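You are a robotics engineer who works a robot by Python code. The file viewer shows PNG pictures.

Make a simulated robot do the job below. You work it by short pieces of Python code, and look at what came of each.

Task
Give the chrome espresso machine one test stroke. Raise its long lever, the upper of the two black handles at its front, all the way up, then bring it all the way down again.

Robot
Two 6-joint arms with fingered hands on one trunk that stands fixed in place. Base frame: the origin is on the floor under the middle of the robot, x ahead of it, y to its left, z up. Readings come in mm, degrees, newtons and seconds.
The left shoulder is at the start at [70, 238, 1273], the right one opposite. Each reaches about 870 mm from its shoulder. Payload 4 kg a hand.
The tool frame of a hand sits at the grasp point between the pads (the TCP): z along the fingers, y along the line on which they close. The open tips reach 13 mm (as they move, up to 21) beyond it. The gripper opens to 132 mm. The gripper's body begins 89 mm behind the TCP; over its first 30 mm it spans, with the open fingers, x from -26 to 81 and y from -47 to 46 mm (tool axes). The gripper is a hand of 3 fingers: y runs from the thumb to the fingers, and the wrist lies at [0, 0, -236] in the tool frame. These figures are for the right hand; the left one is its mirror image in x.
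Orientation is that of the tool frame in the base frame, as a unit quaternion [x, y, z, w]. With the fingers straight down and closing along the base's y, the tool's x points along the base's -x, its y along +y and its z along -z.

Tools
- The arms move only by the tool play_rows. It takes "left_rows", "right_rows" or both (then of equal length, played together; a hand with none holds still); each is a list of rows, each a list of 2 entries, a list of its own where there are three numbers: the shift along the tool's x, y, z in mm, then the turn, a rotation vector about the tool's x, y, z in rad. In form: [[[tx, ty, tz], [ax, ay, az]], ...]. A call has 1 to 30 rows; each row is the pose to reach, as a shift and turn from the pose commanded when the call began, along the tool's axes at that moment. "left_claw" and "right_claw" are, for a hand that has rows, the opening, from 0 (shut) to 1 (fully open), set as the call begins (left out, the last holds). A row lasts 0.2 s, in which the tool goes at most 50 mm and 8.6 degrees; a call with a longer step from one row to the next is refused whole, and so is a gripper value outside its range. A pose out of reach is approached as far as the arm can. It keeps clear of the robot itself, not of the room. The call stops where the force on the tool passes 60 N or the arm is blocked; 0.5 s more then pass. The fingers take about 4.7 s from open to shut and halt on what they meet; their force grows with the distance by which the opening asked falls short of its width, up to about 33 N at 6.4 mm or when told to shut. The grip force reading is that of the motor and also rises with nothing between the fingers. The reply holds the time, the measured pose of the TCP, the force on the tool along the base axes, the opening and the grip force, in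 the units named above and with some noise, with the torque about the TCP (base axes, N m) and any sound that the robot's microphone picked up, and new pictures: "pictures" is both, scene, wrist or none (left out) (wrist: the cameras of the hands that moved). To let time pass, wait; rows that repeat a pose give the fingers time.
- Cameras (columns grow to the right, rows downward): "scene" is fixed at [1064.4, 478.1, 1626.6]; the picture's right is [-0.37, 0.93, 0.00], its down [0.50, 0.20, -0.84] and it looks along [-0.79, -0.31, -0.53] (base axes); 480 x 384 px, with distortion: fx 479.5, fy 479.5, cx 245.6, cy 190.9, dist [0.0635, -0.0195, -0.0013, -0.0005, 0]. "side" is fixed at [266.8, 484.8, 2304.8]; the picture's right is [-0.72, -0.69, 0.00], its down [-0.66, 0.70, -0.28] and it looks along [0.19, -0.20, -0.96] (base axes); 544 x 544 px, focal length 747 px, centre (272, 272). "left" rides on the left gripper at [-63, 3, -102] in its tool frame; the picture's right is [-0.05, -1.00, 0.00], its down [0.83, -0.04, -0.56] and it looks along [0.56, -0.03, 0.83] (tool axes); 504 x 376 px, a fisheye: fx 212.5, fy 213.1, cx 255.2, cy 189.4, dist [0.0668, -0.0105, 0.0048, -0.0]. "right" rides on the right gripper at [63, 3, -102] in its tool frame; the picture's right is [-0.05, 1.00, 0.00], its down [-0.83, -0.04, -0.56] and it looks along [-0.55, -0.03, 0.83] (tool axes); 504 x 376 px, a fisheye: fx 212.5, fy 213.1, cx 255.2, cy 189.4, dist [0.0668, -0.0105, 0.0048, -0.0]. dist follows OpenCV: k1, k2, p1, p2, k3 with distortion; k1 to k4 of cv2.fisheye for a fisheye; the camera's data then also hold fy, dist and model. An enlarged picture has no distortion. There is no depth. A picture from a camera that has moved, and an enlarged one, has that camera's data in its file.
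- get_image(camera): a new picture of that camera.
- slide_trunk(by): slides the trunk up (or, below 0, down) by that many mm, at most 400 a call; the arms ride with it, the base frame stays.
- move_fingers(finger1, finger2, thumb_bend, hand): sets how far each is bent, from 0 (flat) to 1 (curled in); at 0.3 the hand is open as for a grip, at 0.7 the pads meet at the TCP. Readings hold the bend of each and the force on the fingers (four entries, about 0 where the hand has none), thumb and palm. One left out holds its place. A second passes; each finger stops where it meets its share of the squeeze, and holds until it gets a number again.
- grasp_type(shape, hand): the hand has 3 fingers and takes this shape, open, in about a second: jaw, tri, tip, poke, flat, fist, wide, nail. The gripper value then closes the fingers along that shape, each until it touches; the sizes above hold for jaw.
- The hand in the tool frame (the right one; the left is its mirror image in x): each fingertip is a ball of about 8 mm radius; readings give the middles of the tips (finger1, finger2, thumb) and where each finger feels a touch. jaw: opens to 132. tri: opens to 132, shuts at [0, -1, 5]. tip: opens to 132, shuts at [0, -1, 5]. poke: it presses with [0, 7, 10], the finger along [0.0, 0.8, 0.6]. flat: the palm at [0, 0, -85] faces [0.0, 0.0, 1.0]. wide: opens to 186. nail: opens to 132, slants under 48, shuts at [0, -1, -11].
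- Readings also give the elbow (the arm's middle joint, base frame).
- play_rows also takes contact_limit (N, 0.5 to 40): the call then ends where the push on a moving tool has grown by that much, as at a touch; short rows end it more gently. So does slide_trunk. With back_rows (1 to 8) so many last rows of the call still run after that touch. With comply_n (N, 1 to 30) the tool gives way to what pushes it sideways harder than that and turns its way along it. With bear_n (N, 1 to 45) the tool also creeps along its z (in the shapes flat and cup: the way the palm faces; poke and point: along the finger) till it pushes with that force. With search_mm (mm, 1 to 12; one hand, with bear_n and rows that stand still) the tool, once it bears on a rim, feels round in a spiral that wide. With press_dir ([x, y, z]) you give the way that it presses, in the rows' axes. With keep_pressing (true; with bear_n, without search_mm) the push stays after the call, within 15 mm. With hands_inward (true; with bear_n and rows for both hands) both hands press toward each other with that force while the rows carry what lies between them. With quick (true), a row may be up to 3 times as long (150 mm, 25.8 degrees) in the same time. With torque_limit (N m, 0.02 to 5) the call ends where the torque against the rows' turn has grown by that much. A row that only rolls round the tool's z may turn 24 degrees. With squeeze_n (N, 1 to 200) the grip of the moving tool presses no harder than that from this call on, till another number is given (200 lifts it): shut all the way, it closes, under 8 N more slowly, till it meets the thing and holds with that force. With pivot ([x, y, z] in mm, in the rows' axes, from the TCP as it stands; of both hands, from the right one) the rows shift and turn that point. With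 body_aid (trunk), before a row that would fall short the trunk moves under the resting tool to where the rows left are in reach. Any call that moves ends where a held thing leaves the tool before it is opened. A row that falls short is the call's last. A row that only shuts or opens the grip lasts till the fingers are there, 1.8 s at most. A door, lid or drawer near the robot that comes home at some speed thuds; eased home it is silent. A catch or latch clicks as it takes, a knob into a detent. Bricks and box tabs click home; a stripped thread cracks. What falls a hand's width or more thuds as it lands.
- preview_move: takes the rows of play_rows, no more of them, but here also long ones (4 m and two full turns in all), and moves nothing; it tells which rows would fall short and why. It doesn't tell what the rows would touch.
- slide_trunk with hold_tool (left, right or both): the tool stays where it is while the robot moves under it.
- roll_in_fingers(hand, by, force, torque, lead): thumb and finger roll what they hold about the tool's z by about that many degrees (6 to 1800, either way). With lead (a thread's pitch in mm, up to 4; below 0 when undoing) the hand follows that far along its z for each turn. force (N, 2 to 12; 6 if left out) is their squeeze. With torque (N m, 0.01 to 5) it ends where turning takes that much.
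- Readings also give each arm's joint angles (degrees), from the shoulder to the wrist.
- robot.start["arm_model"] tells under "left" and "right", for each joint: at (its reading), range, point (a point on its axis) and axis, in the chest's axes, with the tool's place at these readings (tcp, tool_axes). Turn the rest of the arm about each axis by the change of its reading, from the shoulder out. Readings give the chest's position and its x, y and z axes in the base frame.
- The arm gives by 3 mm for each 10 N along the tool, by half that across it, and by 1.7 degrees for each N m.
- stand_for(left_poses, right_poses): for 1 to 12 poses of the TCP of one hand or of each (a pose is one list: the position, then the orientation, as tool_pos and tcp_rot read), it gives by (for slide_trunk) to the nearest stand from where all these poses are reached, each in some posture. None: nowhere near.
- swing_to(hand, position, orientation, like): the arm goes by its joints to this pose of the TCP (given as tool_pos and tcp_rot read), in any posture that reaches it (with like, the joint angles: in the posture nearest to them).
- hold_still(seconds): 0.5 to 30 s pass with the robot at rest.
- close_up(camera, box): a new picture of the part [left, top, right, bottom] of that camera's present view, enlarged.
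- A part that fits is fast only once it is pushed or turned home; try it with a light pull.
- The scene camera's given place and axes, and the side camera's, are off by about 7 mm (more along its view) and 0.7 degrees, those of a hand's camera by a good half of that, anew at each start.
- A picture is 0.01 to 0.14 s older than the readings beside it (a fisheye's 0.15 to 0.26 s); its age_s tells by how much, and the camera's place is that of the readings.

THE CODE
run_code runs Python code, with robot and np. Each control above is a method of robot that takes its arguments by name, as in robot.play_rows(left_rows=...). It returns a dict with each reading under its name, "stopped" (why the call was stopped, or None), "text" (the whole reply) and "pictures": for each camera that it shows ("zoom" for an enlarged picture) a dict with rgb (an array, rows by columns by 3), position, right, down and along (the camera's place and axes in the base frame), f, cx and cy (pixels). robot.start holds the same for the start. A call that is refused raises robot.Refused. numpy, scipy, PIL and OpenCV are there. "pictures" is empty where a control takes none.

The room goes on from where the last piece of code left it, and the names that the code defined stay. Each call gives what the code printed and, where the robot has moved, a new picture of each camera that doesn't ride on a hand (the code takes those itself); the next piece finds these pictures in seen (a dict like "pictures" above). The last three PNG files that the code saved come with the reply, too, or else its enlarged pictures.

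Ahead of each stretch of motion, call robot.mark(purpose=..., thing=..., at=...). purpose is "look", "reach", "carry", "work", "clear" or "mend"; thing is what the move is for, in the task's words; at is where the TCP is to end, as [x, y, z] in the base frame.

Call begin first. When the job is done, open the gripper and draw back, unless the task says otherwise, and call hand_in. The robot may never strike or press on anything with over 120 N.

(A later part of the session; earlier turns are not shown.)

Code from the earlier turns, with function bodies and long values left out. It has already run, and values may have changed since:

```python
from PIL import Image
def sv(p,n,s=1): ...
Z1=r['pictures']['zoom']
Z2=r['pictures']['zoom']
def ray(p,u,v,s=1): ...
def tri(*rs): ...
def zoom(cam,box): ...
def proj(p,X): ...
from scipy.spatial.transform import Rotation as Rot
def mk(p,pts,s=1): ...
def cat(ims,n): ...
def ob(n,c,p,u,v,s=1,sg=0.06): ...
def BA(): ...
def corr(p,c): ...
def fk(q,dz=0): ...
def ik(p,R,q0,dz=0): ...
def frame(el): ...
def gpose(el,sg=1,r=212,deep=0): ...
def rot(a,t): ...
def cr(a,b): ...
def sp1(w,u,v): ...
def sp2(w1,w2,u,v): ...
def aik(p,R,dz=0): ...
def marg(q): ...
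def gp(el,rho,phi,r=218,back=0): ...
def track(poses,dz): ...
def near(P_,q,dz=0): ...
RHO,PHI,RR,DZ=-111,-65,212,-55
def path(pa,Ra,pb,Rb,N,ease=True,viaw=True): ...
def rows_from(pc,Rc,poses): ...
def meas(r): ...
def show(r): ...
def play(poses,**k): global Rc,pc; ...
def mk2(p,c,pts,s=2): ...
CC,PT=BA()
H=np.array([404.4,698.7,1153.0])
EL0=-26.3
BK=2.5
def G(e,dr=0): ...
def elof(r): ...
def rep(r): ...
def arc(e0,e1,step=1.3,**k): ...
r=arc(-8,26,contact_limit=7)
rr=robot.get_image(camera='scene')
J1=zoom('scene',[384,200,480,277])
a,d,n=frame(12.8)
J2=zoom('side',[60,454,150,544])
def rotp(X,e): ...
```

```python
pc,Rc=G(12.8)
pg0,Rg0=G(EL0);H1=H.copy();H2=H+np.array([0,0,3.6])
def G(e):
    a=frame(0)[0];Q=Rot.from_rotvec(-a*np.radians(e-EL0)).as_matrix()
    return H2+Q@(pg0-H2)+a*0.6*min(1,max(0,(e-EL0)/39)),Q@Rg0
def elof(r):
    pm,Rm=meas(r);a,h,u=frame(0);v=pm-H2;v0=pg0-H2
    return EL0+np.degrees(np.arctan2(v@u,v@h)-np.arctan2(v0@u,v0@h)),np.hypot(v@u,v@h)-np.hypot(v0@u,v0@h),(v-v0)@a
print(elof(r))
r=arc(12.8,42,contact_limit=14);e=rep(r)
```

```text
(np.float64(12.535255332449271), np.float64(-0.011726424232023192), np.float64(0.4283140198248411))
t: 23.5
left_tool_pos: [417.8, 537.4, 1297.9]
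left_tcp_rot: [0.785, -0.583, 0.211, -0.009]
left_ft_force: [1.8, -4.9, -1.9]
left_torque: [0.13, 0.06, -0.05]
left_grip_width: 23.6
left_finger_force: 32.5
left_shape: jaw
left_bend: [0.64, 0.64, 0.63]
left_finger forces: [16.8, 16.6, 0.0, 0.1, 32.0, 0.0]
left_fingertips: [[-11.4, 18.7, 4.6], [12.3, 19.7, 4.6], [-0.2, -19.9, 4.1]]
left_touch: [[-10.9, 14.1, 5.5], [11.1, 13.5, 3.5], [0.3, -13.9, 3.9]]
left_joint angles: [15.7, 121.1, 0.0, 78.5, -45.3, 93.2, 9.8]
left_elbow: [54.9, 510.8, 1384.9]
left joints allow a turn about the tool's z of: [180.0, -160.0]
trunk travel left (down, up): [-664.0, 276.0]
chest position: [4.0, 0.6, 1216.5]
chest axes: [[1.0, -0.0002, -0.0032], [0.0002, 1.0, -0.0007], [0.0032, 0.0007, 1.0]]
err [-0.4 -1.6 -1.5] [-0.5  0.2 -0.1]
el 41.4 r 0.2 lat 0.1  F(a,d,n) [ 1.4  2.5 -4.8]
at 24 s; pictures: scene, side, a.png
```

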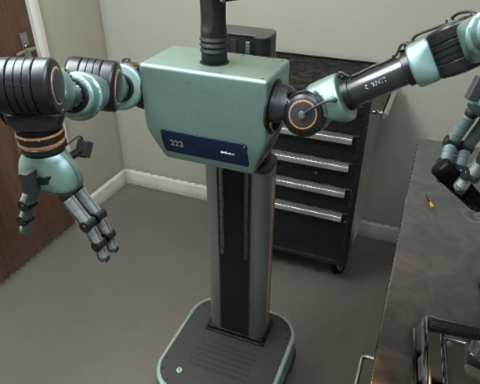

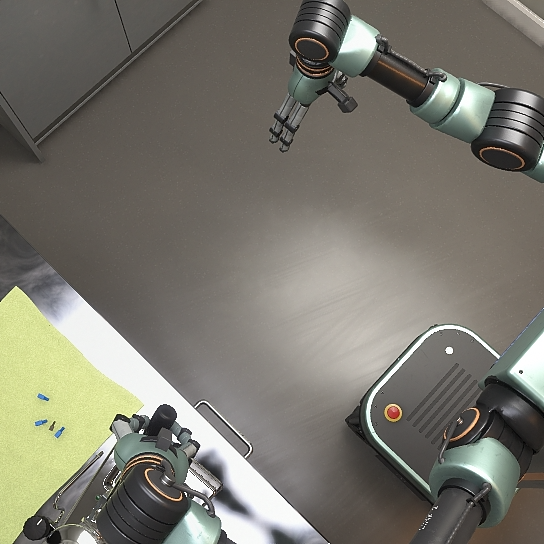

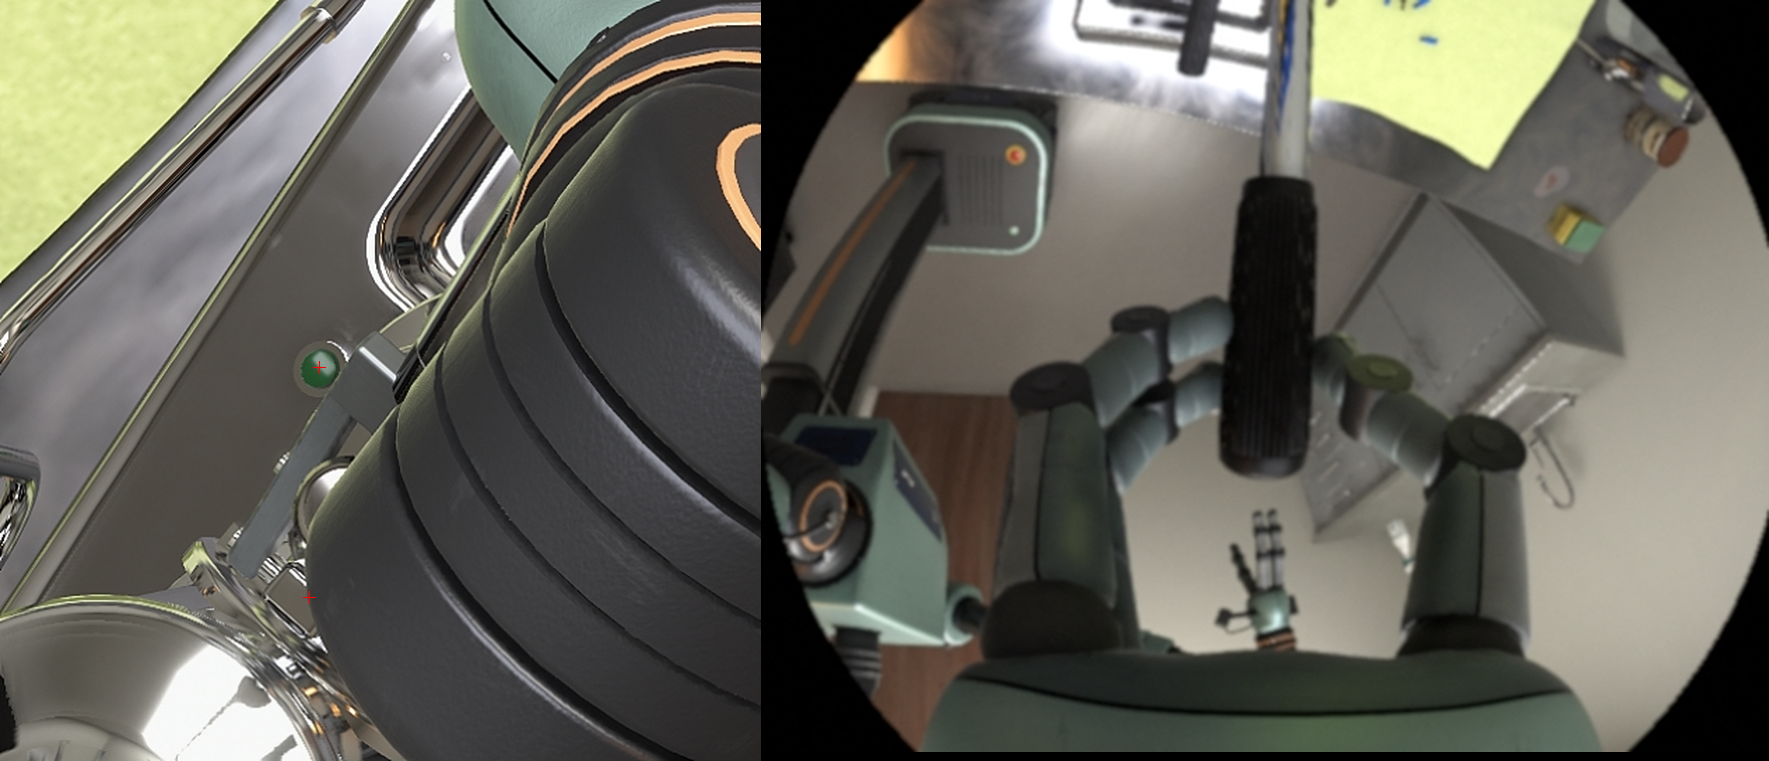

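```python
print(robot.preview_move(left_rows=rows_from(pc,Rc,[G(e) for e in range(43,66)]))['text'])
r=arc(42,61,step=1.0,contact_limit=8);e=rep(r)
```

```text
left hand would fall short: row 23 (row 23: joint 5 at its end (1 is at the shoulder); short by 6.0 mm and 1.0 degrees; the last pose is in reach with the trunk moved by 150.0 mm; with body_aid the robot looks for a place from which the rows are in reach)
left fingertips at the last pose, as now bent (base frame): [[393.0, 605.0, 1333.0], [399.0, 588.0, 1348.0], [431.0, 613.0, 1347.0]]
t: 26.7
left_tool_pos: [417.1, 566.3, 1325.5]
left_tcp_rot: [0.778, -0.559, 0.279, 0.069]
left_ft_force: [2.8, -7.0, -2.0]
left_torque: [0.17, 0.03, -0.03]
left_grip_width: 23.1
left_finger_force: 32.9
left_shape: jaw
left_bend: [0.64, 0.63, 0.64]
left_finger forces: [17.1, 17.2, 0.1, 0.1, 31.2, 0.1]
left_fingertips: [[-11.4, 18.7, 4.6], [12.5, 19.6, 4.7], [0.4, -18.1, 4.0]]
left_touch: [[-11.0, 14.5, 5.7], [11.6, 14.5, 3.5], [-0.4, -14.0, 3.0]]
left_joint angles: [5.0, 123.5, 0.0, 58.3, -29.8, 101.0, -0.1]
left_elbow: [86.1, 505.5, 1398.3]
left joints allow a turn about the tool's z of: [170.0, -170.0]
trunk travel left (down, up): [-664.0, 276.0]
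chest position: [4.5, 0.2, 1216.5]
chest axes: [[1.0, 0.0, -0.0036], [0.0, 1.0, -0.0003], [0.0036, 0.0003, 1.0]]
stopped in row 14 (left hand): the force on the tool changed by as much as was asked; the commanded pose now lies on the row's line, as far along as the tool got
err [  3.8 -27.7 -18.3] [ 6.3  0.7 -0.5]
el 52.1 r 0.3 lat 1.9  F(a,d,n) [ 2.2  2.9 -6.9]
at 27 s; pictures: scene, side, a.png
```

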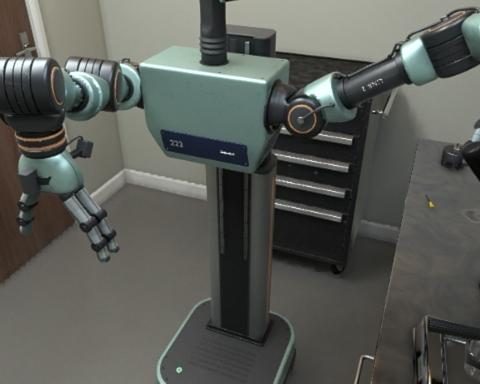

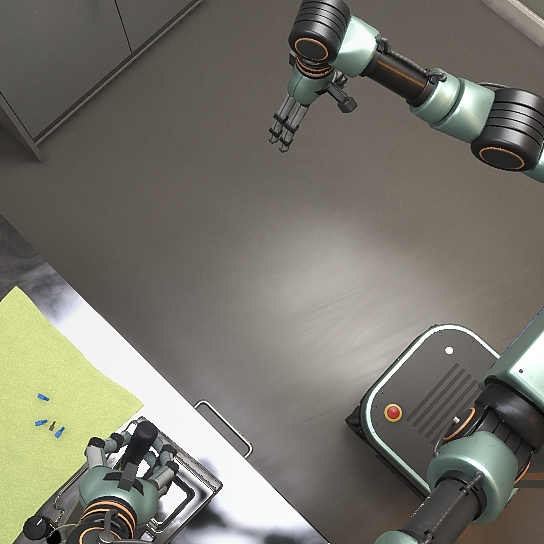

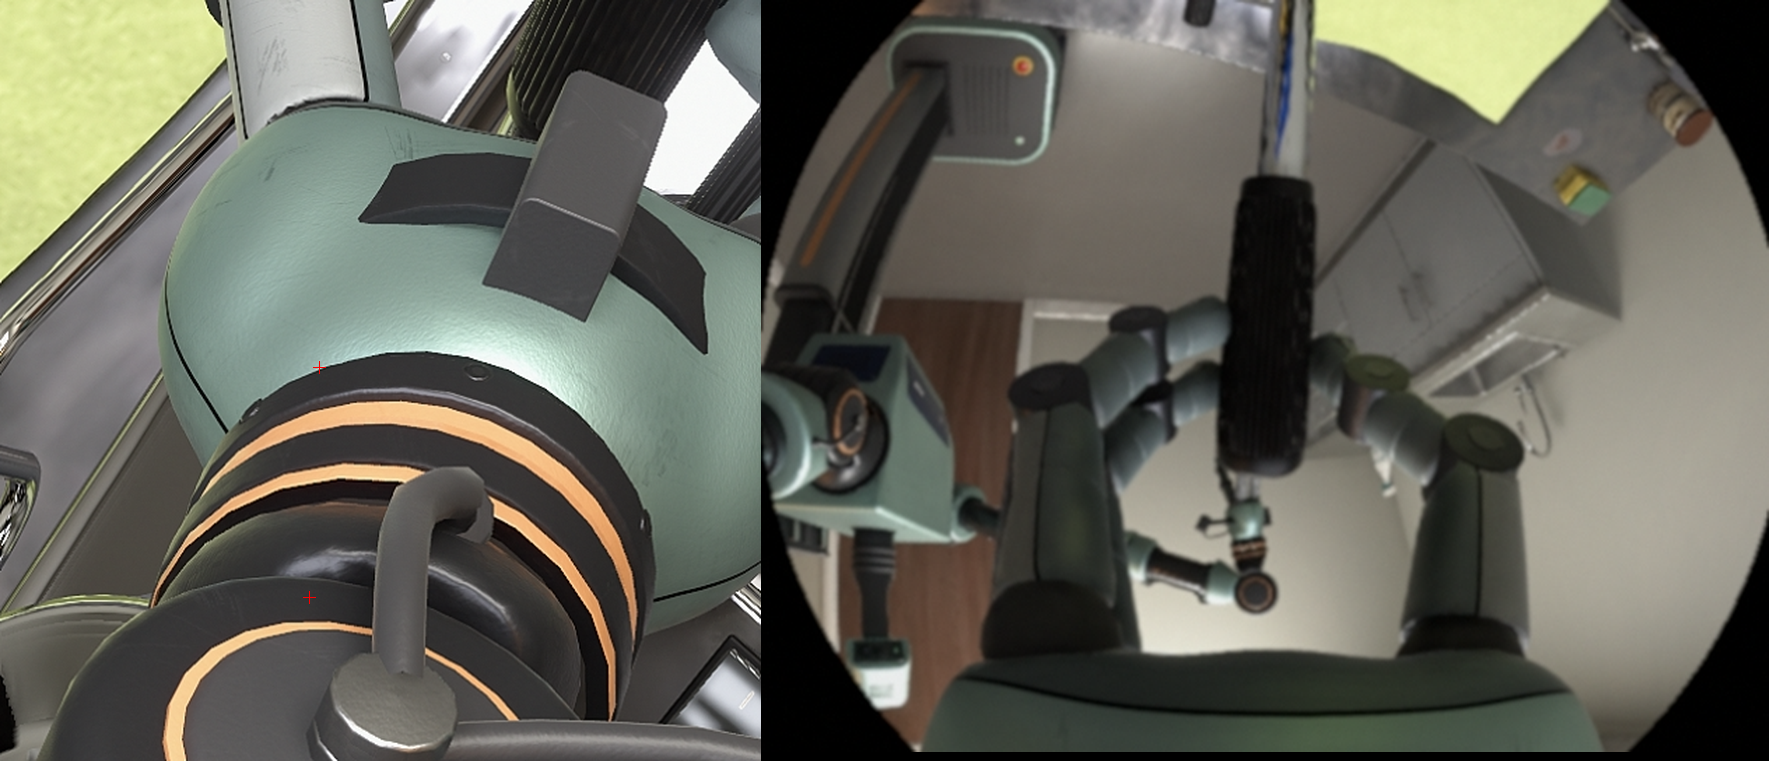

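```python
K1=zoom('side',[110,400,200,490])
a,d,n=frame(52.1);pm,Rm=meas(r);pc,Rc=pm+1.8*n-0.4*d-0.4*a,Rm
r=play([(pc+n*s,Rc) for s in [1,2,3,3,3]]);e=rep(r)
K2=zoom('side',[110,400,200,490])
cat([mk(K1,[],1.5),mk(K2,[],1.5)],'a.png')
Image.fromarray(np.clip(np.abs(K1['rgb'].astype(int)-K2['rgb'].astype(int))*4,0,255).astype(np.uint8)).resize((1088,1088)).save('b.png')
```

```text
t: 30.2
left_tool_pos: [417.1, 566.6, 1325.7]
left_tcp_rot: [0.778, -0.556, 0.284, 0.072]
left_ft_force: [1.2, -10.0, -5.7]
left_mean force: [1.81, -10.64, -5.77]
left_torque: [0.24, 0.03, -0.04]
left_grip_width: 23.1
left_finger_force: 32.8
left_shape: jaw
left_bend: [0.64, 0.63, 0.64]
left_finger forces: [17.4, 19.1, 0.0, 0.0, 30.1, 0.0]
left_fingertips: [[-11.4, 18.7, 4.6], [12.5, 19.6, 4.7], [0.4, -18.1, 4.0]]
left_touch: [[-11.2, 14.7, 5.7], [10.7, 16.9, 3.3], [0.0, -12.9, 3.2]]
left_joint angles: [4.9, 123.2, 0.0, 57.8, -29.4, 101.1, -0.1]
left_elbow: [84.9, 505.2, 1393.2]
left joints allow a turn about the tool's z of: [170.0, -170.0]
trunk travel left (down, up): [-664.0, 276.0]
chest position: [2.8, 1.1, 1218.0]
chest axes: [[1.0, -0.0002, -0.0036], [0.0002, 1.0, 0.0002], [0.0036, -0.0002, 1.0]]
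err [ 0.8 -3.7 -2.4] [-0.7 -0.2  0.2]
el 52.2 r 0.3 lat 2.0  F(a,d,n) [  0.9   2.  -12. ]
at 31 s; pictures: scene, side, a.png, b.png
```

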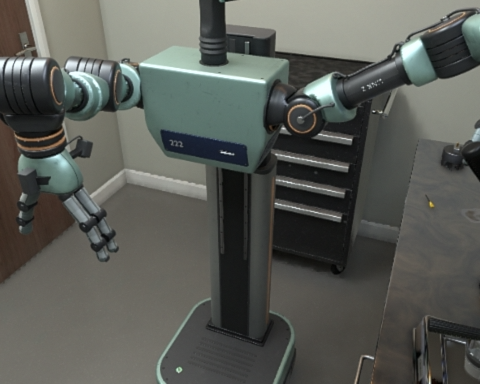

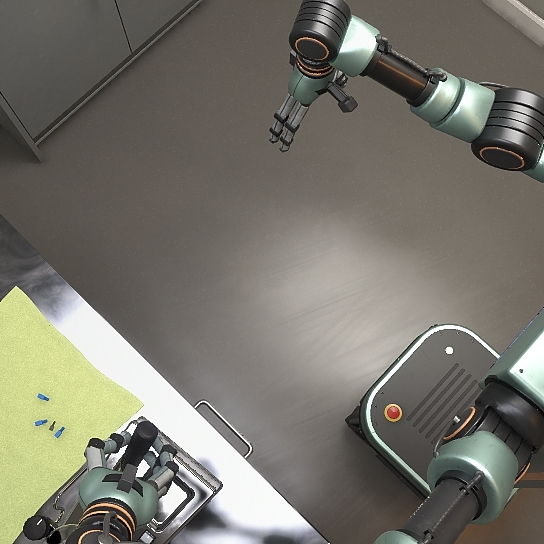

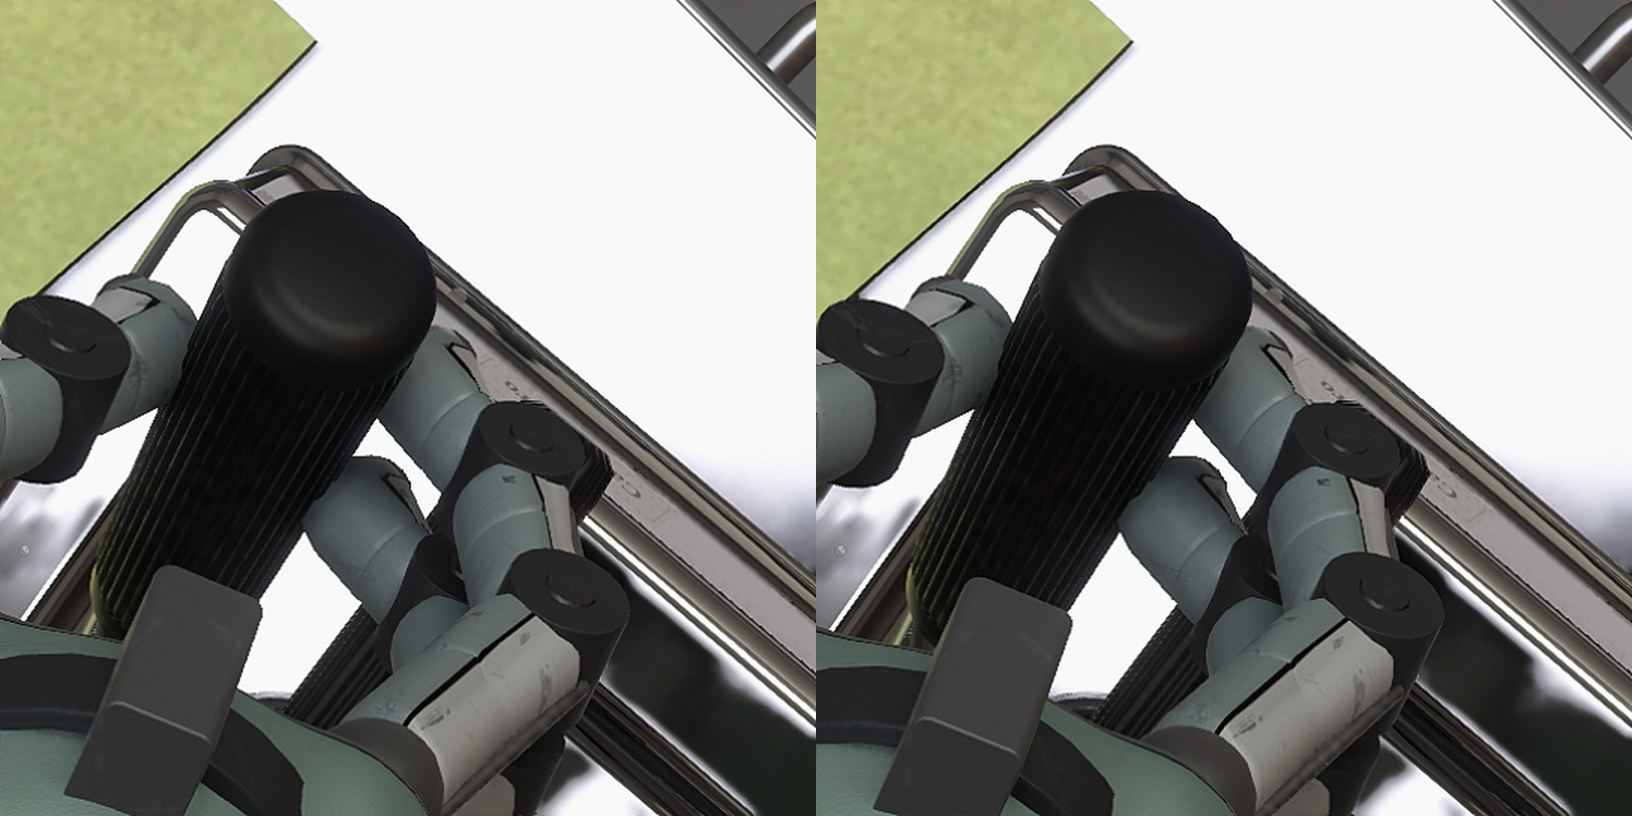

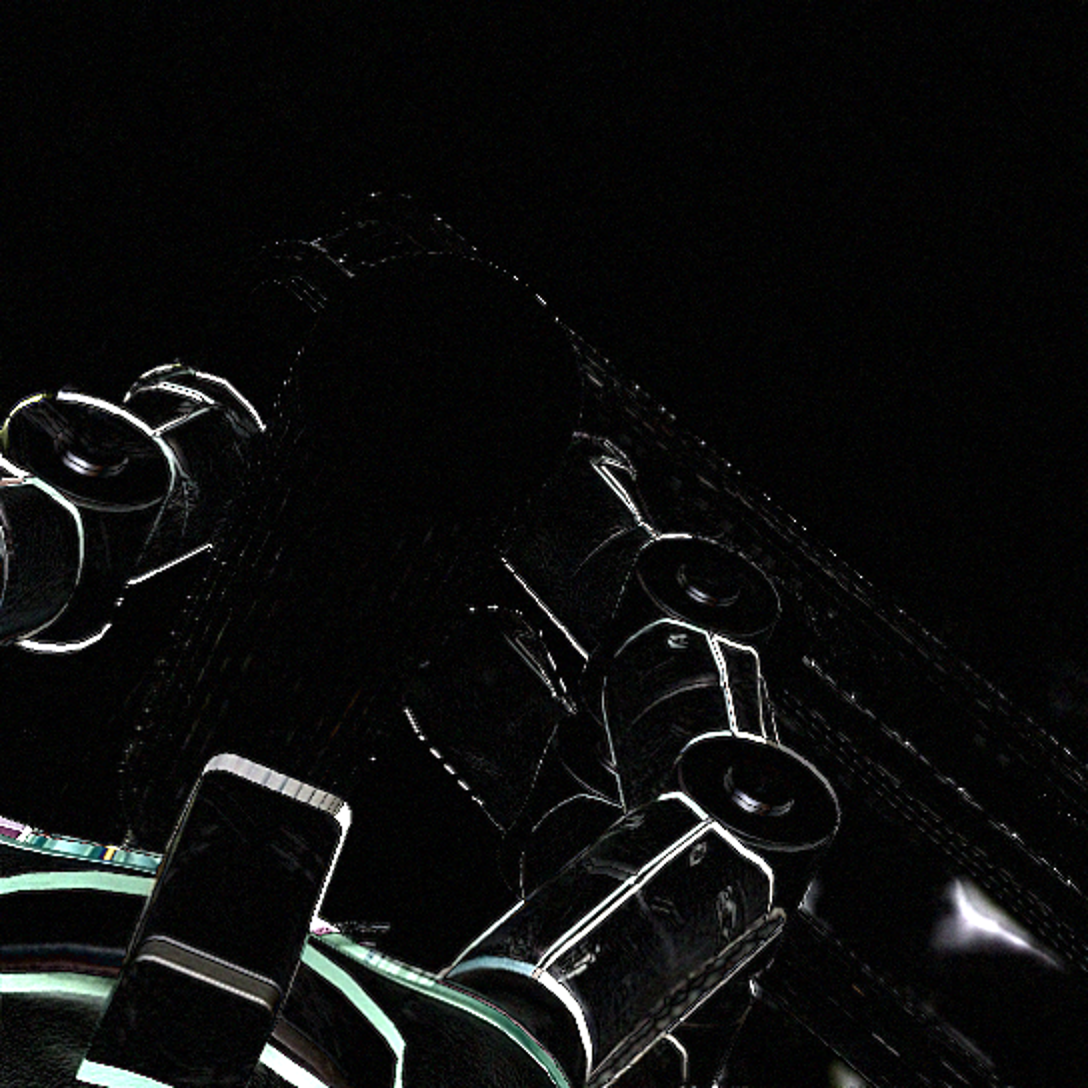

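```python
pc,Rc=G(53.5);pc=pc+3*n
robot.mark(purpose='work',thing='long lever: bring it all the way down',at=pg0.round().tolist())
r=arc(54,32,step=1.2,contact_limit=26);e=rep(r)
```

```text
t: 35.4
left_tool_pos: [420.9, 516.5, 1268.2]
left_tcp_rot: [0.783, -0.596, 0.162, -0.068]
left_ft_force: [1.4, 5.4, -1.4]
left_torque: [0.15, 0.09, -0.14]
left_grip_width: 23.7
left_finger_force: 32.8
left_shape: jaw
left_bend: [0.65, 0.65, 0.63]
left_finger forces: [16.8, 16.3, 0.0, 0.1, 32.1, 0.0]
left_fingertips: [[-12.2, 17.7, 3.9], [12.2, 17.1, 5.4], [-0.3, -20.0, 4.1]]
left_touch: [[-10.6, 12.8, 5.2], [10.9, 12.9, 2.1], [-1.9, -14.5, 1.4]]
left_joint angles: [20.4, 119.2, 0.0, 92.4, -56.0, 89.4, 18.2]
left_elbow: [41.9, 517.3, 1374.8]
left joints allow a turn about the tool's z of: [190.0, -150.0]
trunk travel left (down, up): [-664.0, 276.0]
chest position: [3.6, 3.4, 1217.4]
chest axes: [[1.0, 0.0, -0.0029], [0.0, 1.0, -0.0033], [0.0029, 0.0033, 1.0]]
err [ 0.8 -0.3 -1.2] [-1.6 -0.2  0.1]
el 31.7 r -0.4 lat 1.4  F(a,d,n) [ 1.9 -5.2  1.6]
at 36 s; pictures: scene, side, a.png
```

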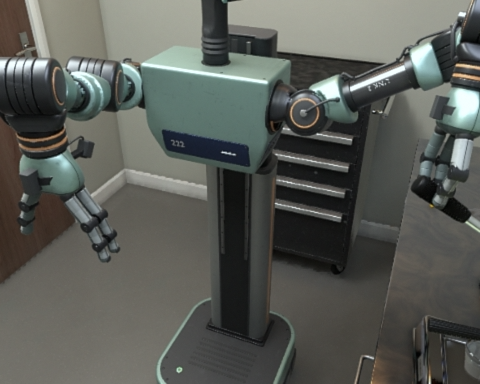

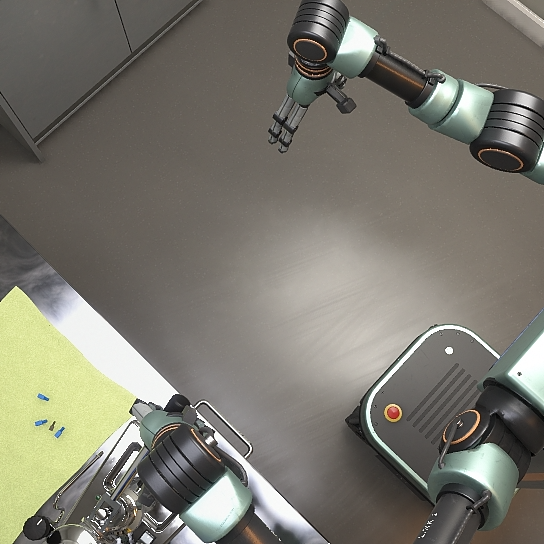

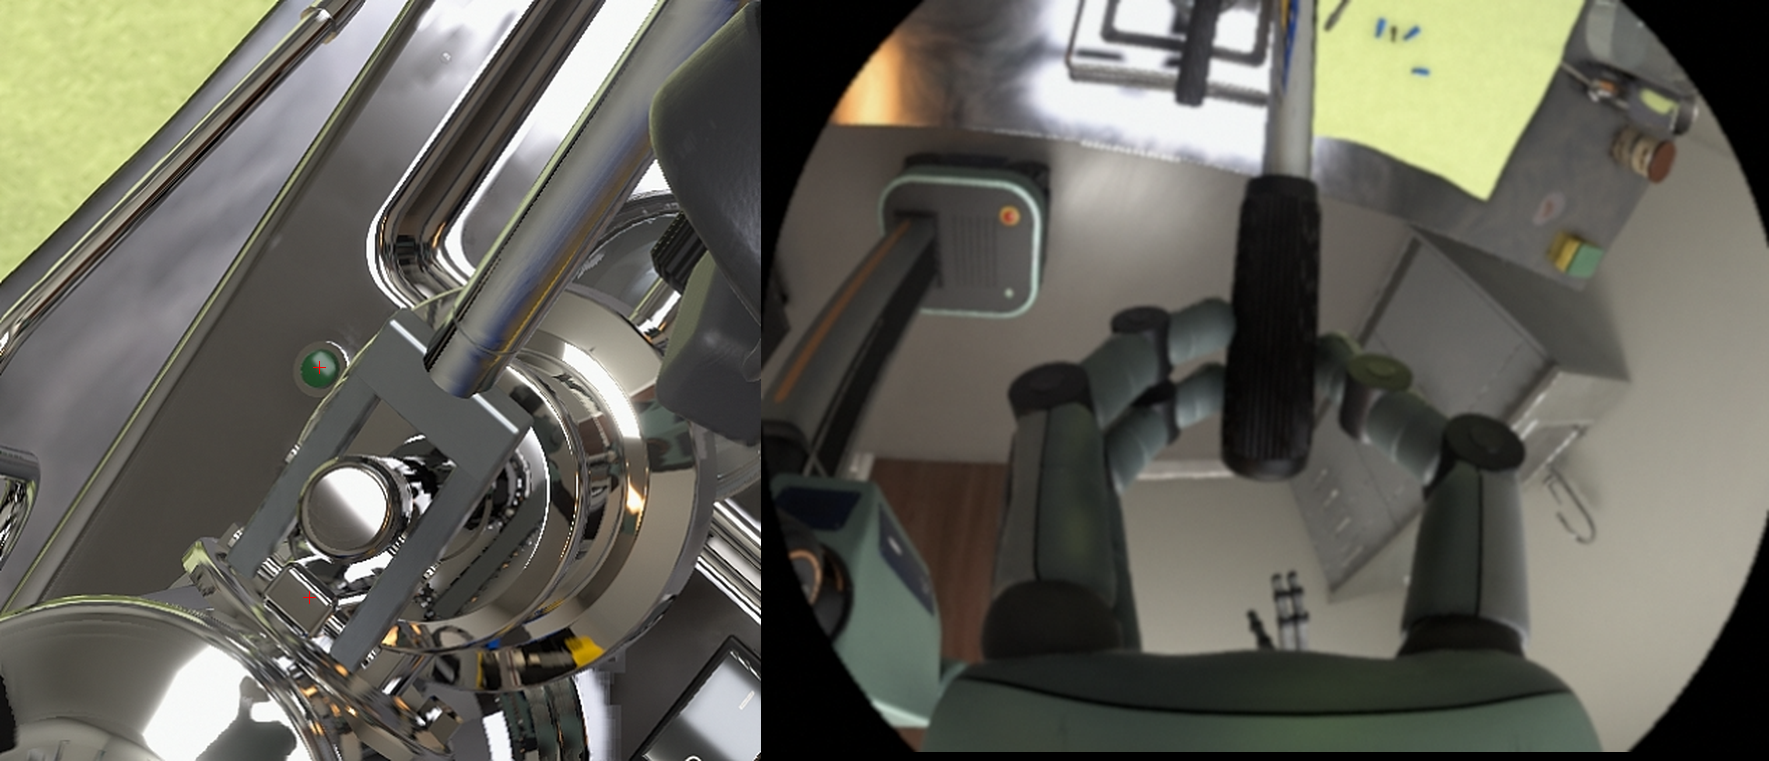

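```python
ptop=G(53.5)[0]+3*frame(52.1)[2];Q=Rot.from_rotvec(-frame(0)[0]*np.radians(1.7)).as_matrix()
pc=ptop+Q@(pc-ptop);Rc=Q@Rc
es=list(np.linspace(32,-23,25)[1:])+[-24.2,-25.2,-26.1,-26.9,-27.5,-28.0]
r=play([G(e) for e in es],contact_limit=17);e=rep(r)
Z1b=zoom('scene',[340,244,480,384]);cat([mk(Z1,[],1.6),mk(Z1b,[],1.6)],'b.png')
```

```text
t: 45.6
left_tool_pos: [420.8, 508.2, 1057.1]
left_tcp_rot: [0.646, -0.595, -0.202, -0.432]
left_ft_force: [0.7, 4.0, 12.9]
left_torque: [0.07, 0.1, 0.14]
left_grip_width: 23.5
left_finger_force: 32.8
left_shape: jaw
left_bend: [0.64, 0.65, 0.63]
left_finger forces: [17.9, 13.6, 0.1, 0.0, 32.0, 0.0]
left_fingertips: [[-12.2, 17.7, 3.9], [12.2, 17.1, 5.4], [-0.3, -20.0, 4.1]]
left_touch: [[-11.1, 13.7, 6.5], [11.9, 13.3, 2.1], [-0.9, -14.6, 1.8]]
left_joint angles: [-24.3, 138.3, 0.0, 134.4, -119.8, 81.0, 78.0]
left_elbow: [193.8, 451.7, 1422.2]
left joints allow a turn about the tool's z of: [250.0, -90.0]
trunk travel left (down, up): [-664.0, 276.0]
chest position: [1.8, 1.3, 1217.0]
chest axes: [[1.0, -0.0001, -0.0018], [0.0001, 1.0, -0.001], [0.0018, 0.001, 1.0]]
err [ 0.7 -2.1  2.3] [ 0.3 -0.1  0.3]
el -27.2 r 0.9 lat 0.5  F(a,d,n) [ 1.  -9.4  9.7]
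at 46 s; pictures: scene, side, a.png, b.png
```

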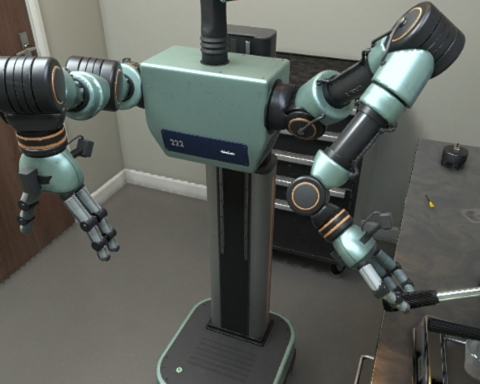

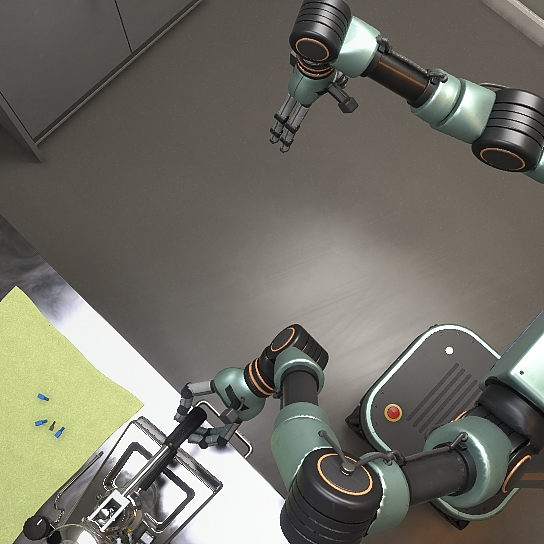

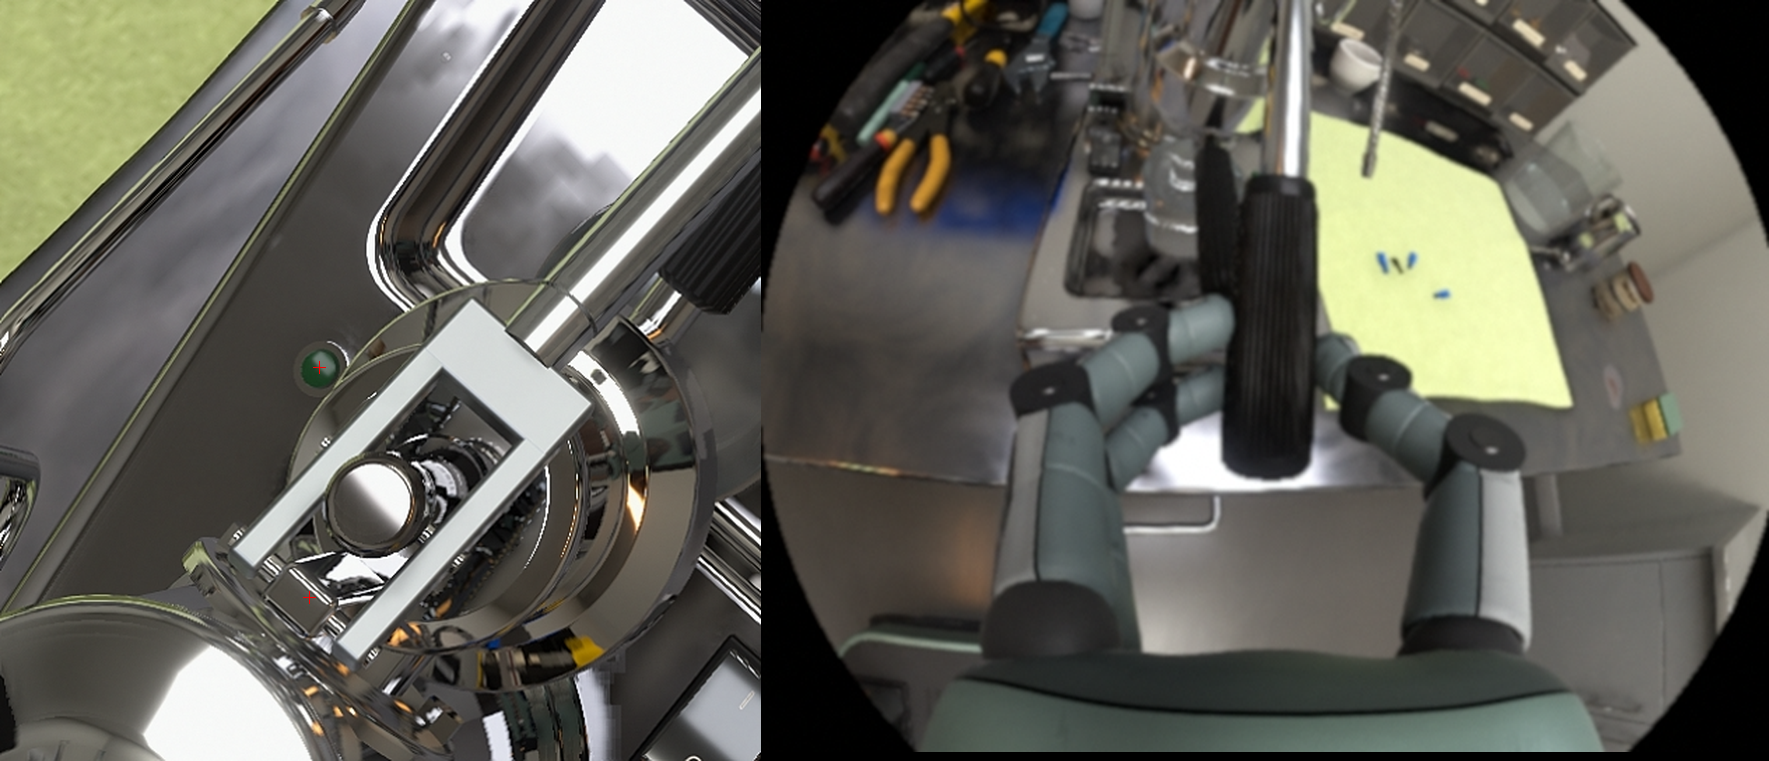

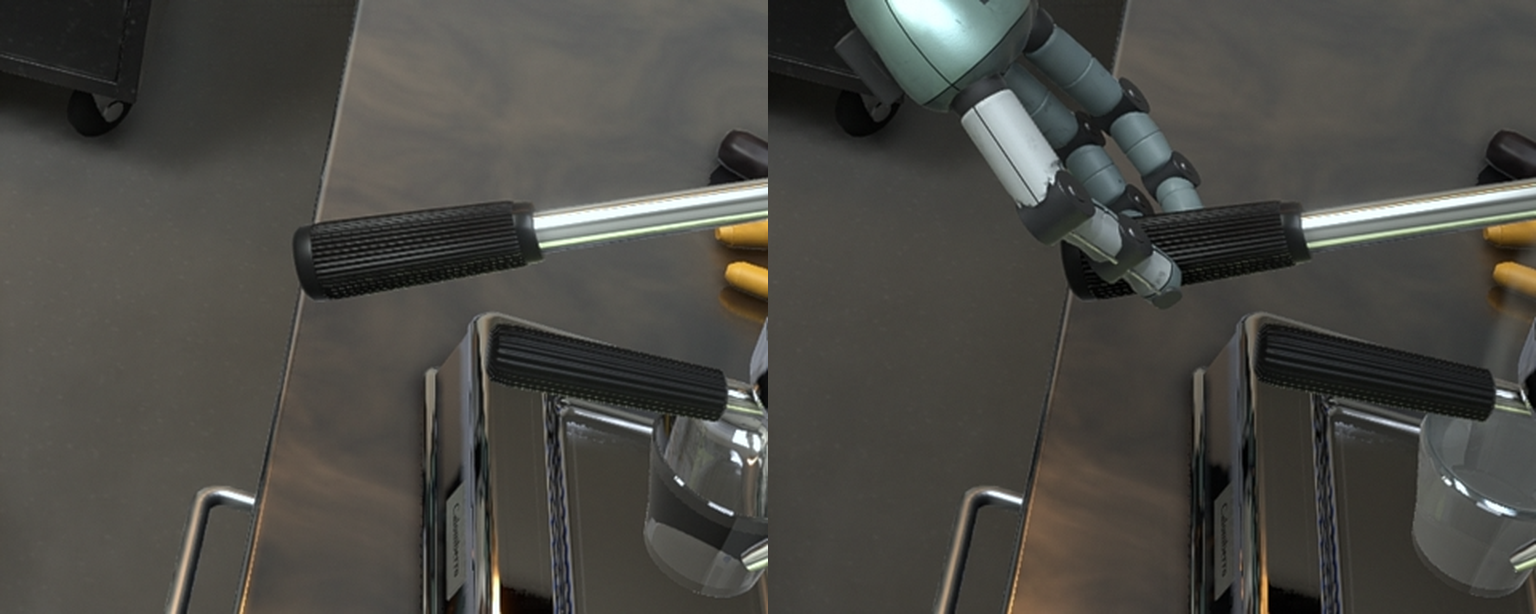

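```python
Rend=Rot.from_rotvec(-frame(0)[0]*np.radians(28)).as_matrix()@Rc
pend=np.array([415,440,1185.])
ps=path(pc,Rc,pend,Rend,12,viaw=False)
q=np.array(r['left_joint angles'])
for P_ in ps:
    q2=near(P_,q,DZ);print(P_[0],q2)
    if q2 is not None:q=q2
pv=robot.preview_move(left_rows=rows_from(pc,Rc,ps));print(pv['text'])
if 'every row is in reach' in pv['text']:
    robot.mark(purpose='clear',thing='long lever of the espresso machine',at=pend.tolist())
    r=play([(pc,Rc)],left_claw=0.5)
    if r['left_grip_width']>55:
        r=play(ps,left_claw=1.0,pictures='wrist')
        sv(r['pictures']['left'],'l1.png',2)
        Z1b=zoom('scene',[340,244,480,384]);cat([mk(Z1,[],1.6),mk(Z1b,[],1.6)],'b.png')
        Z2b=zoom('side',[0,304,240,544]);cat([mk(Z2,[],1.4),mk(Z2b,[],1.4)],'a.png')
```

```text
[ 420.   509.  1057.4] [ -23.9  136.6    0.   134.1 -120.4   81.    76.8]
[ 419.7  505.1 1064.5] [ -21.4  136.1    0.   134.5 -118.6   80.3   75.1]
[ 419.3  499.4 1075.2] [ -17.6  135.6    0.   134.8 -115.6   79.2   72.5]
[ 418.8  492.1 1088.6] [ -13.2  135.3    0.   134.9 -111.5   77.8   69.2]
[ 418.2  483.9 1103.8] [  -8.5  135.5    0.   134.6 -106.4   76.1   65.7]
[ 417.5  475.2 1119.9] [  -4.   136.2    0.   133.8 -100.7   74.2   61.9]
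[ 416.9  466.5 1136. ] [ -0.1 137.2   0.  132.7 -94.6  72.4  58. ]
[ 416.3  458.2 1151.3] [  3.2 138.4   0.  131.3 -88.8  70.8  54.3]
[ 415.8  451.  1164.7] [  5.7 139.6   0.  129.8 -83.5  69.6  51. ]
[ 415.4  445.2 1175.4] [  7.4 140.6   0.  128.5 -79.3  68.9  48.4]
[ 415.1  441.4 1182.4] [  8.5 141.2   0.  127.5 -76.5  68.5  46.6]
[ 415.  440. 1185.] [  8.8 141.5   0.  127.2 -75.5  68.3  46. ]
every row is in reach
left fingertips at the last pose, as now bent (base frame): [[396.0, 448.0, 1176.0], [402.0, 426.0, 1167.0], [434.0, 440.0, 1185.0]]
t: 48.5
left_tool_pos: [419.7, 508.5, 1058.9]
left_tcp_rot: [0.647, -0.598, -0.201, -0.428]
left_ft_force: [-0.4, -0.5, -0.1]
left_mean force: [-0.09, -0.2, -0.75]
left_torque: [-0.04, 0.0, 0.03]
left_grip_width: 65.8
left_finger_force: 0.1
left_shape: jaw
left_bend: [0.5, 0.5, 0.5]
left_finger forces: [0.1, 0.1, 0.0, 0.0, 0.1, 0.0]
left_fingertips: [[-11.7, 40.8, 5.0], [12.1, 40.4, 4.8], [0.2, -41.8, 4.2]]
left_joint angles: [-23.2, 137.5, 0.0, 134.7, -119.5, 81.2, 77.0]
left_elbow: [193.7, 452.1, 1425.6]
left joints allow a turn about the tool's z of: [250.0, -90.0]
trunk travel left (down, up): [-664.0, 276.0]
chest position: [2.3, 1.4, 1218.5]
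chest axes: [[1.0, 0.0, -0.0026], [0.0, 1.0, -0.0016], [0.0026, 0.0016, 1.0]]
err [-0.4 -1.8  4.1] [-0.2  0.2  0.2]
t: 51.8
left_tool_pos: [413.9, 437.3, 1180.7]
left_tcp_rot: [0.733, -0.621, -0.036, -0.275]
left_ft_force: [0.5, 0.7, -0.1]
left_torque: [0.04, 0.01, -0.02]
left_grip_width: 131.7
left_finger_force: 0.1
left_shape: jaw
left_bend: [0.3, 0.3, 0.3]
left_finger forces: [0.0, 0.0, 0.1, 0.1, 0.0, 0.1]
left_fingertips: [[-12.2, 73.5, 6.3], [12.0, 73.9, 5.2], [0.4, -75.1, 4.4]]
left_joint angles: [9.5, 142.0, 0.0, 128.2, -75.0, 68.0, 46.4]
left_elbow: [57.3, 436.5, 1474.6]
left joints allow a turn about the tool's z of: [210.0, -120.0]
trunk travel left (down, up): [-664.0, 276.0]
chest position: [2.2, 1.2, 1218.5]
chest axes: [[1.0, 0.0, -0.0025], [0.0, 1.0, -0.0015], [0.0025, 0.0015, 1.0]]
err [-1.1 -2.7 -4.3] [-0.  -0.  -0.3]
at 52 s; pictures: scene, side, l1.png, b.png, a.png
```

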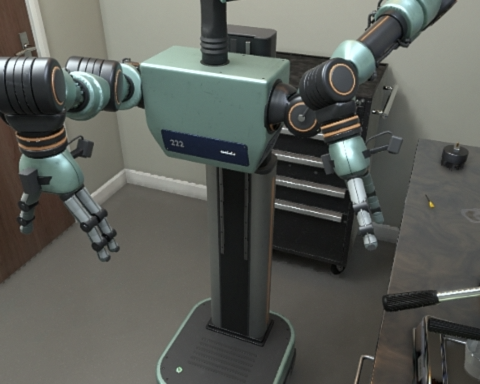

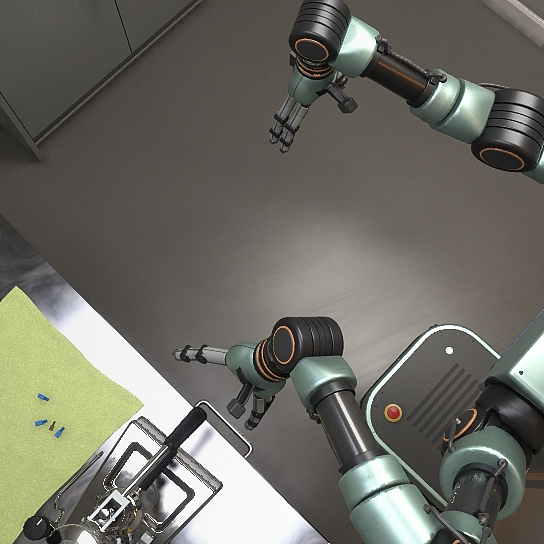

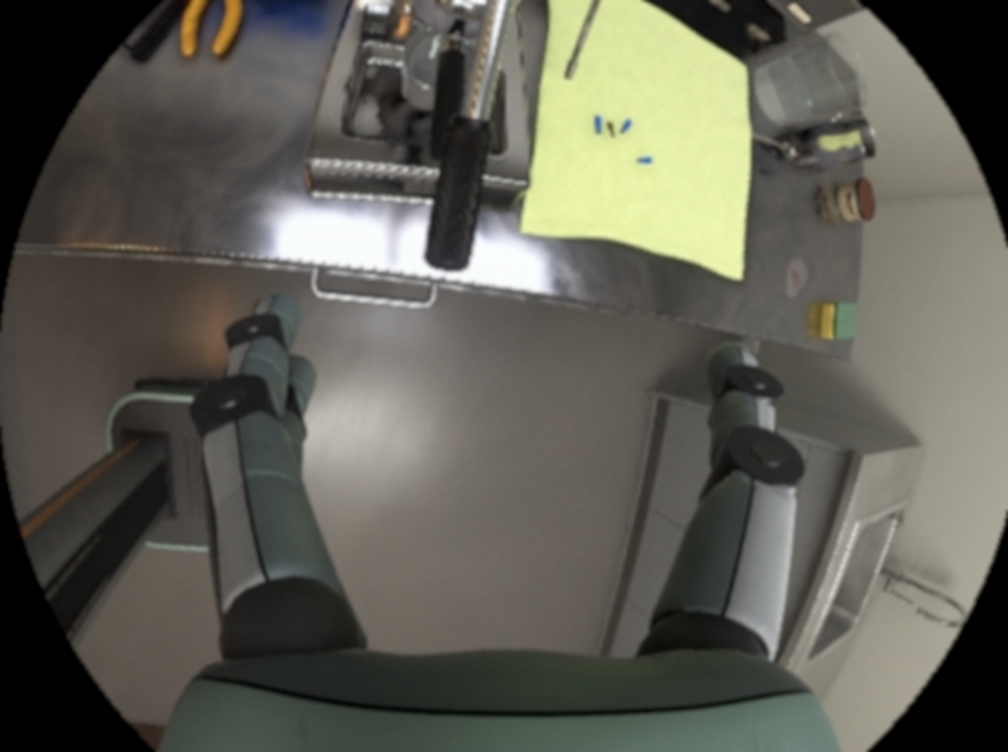

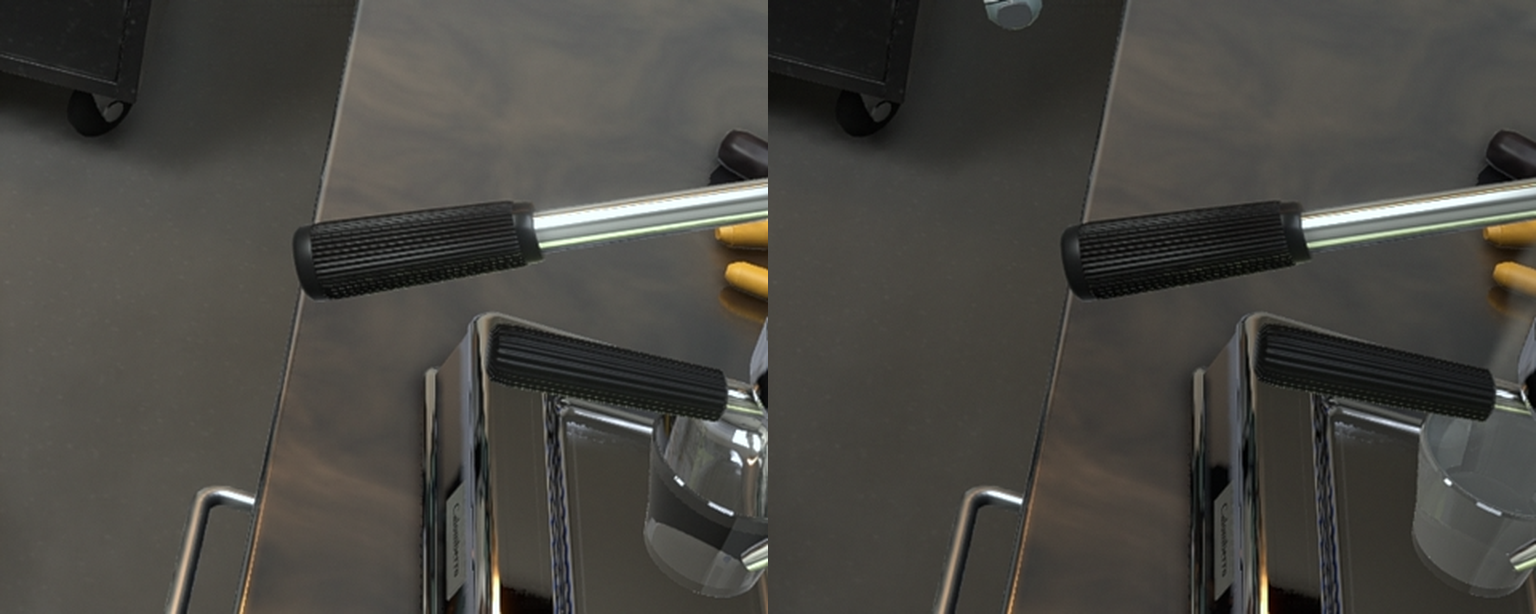

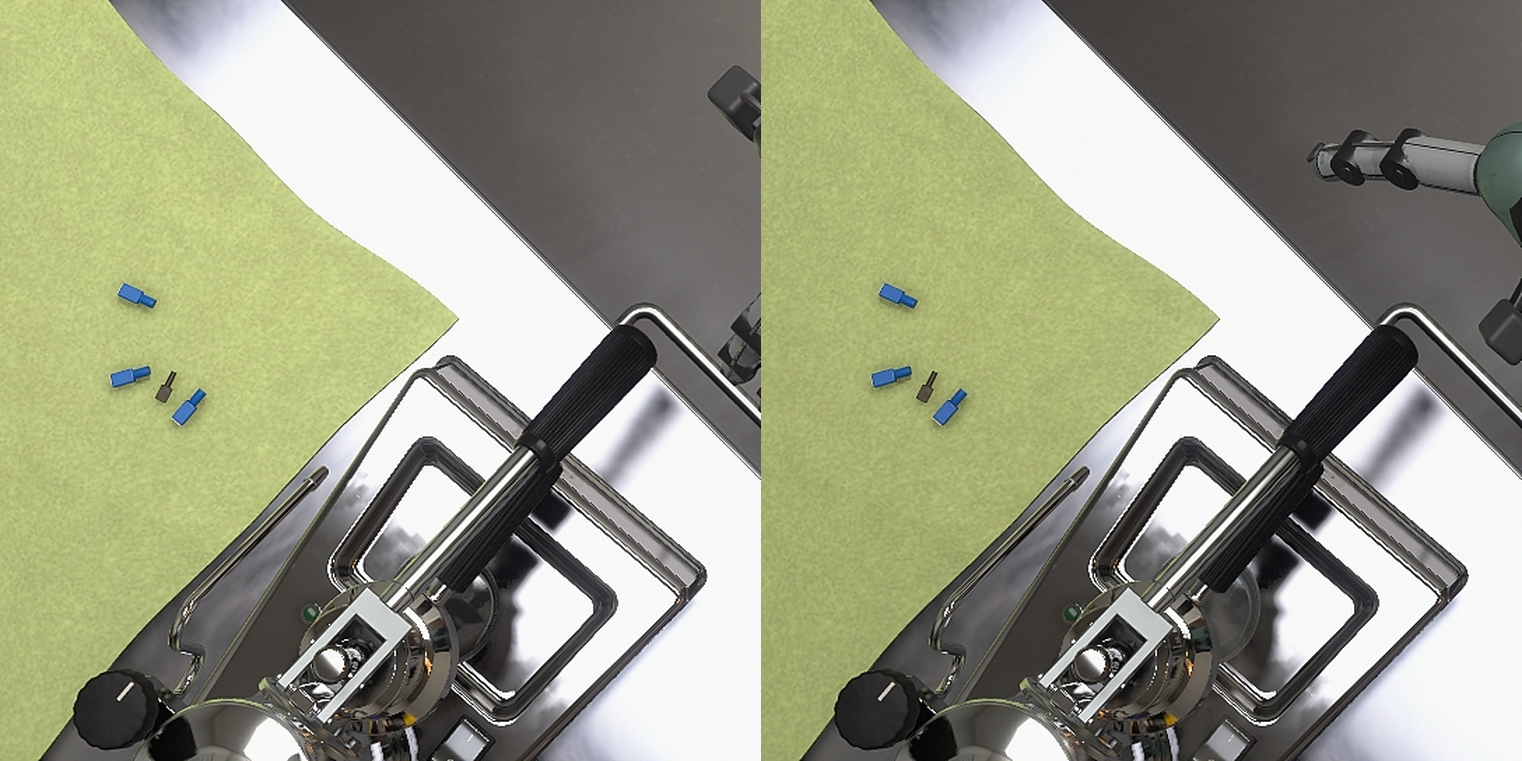

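Request:
hand_in()

```text
Handed in.
```

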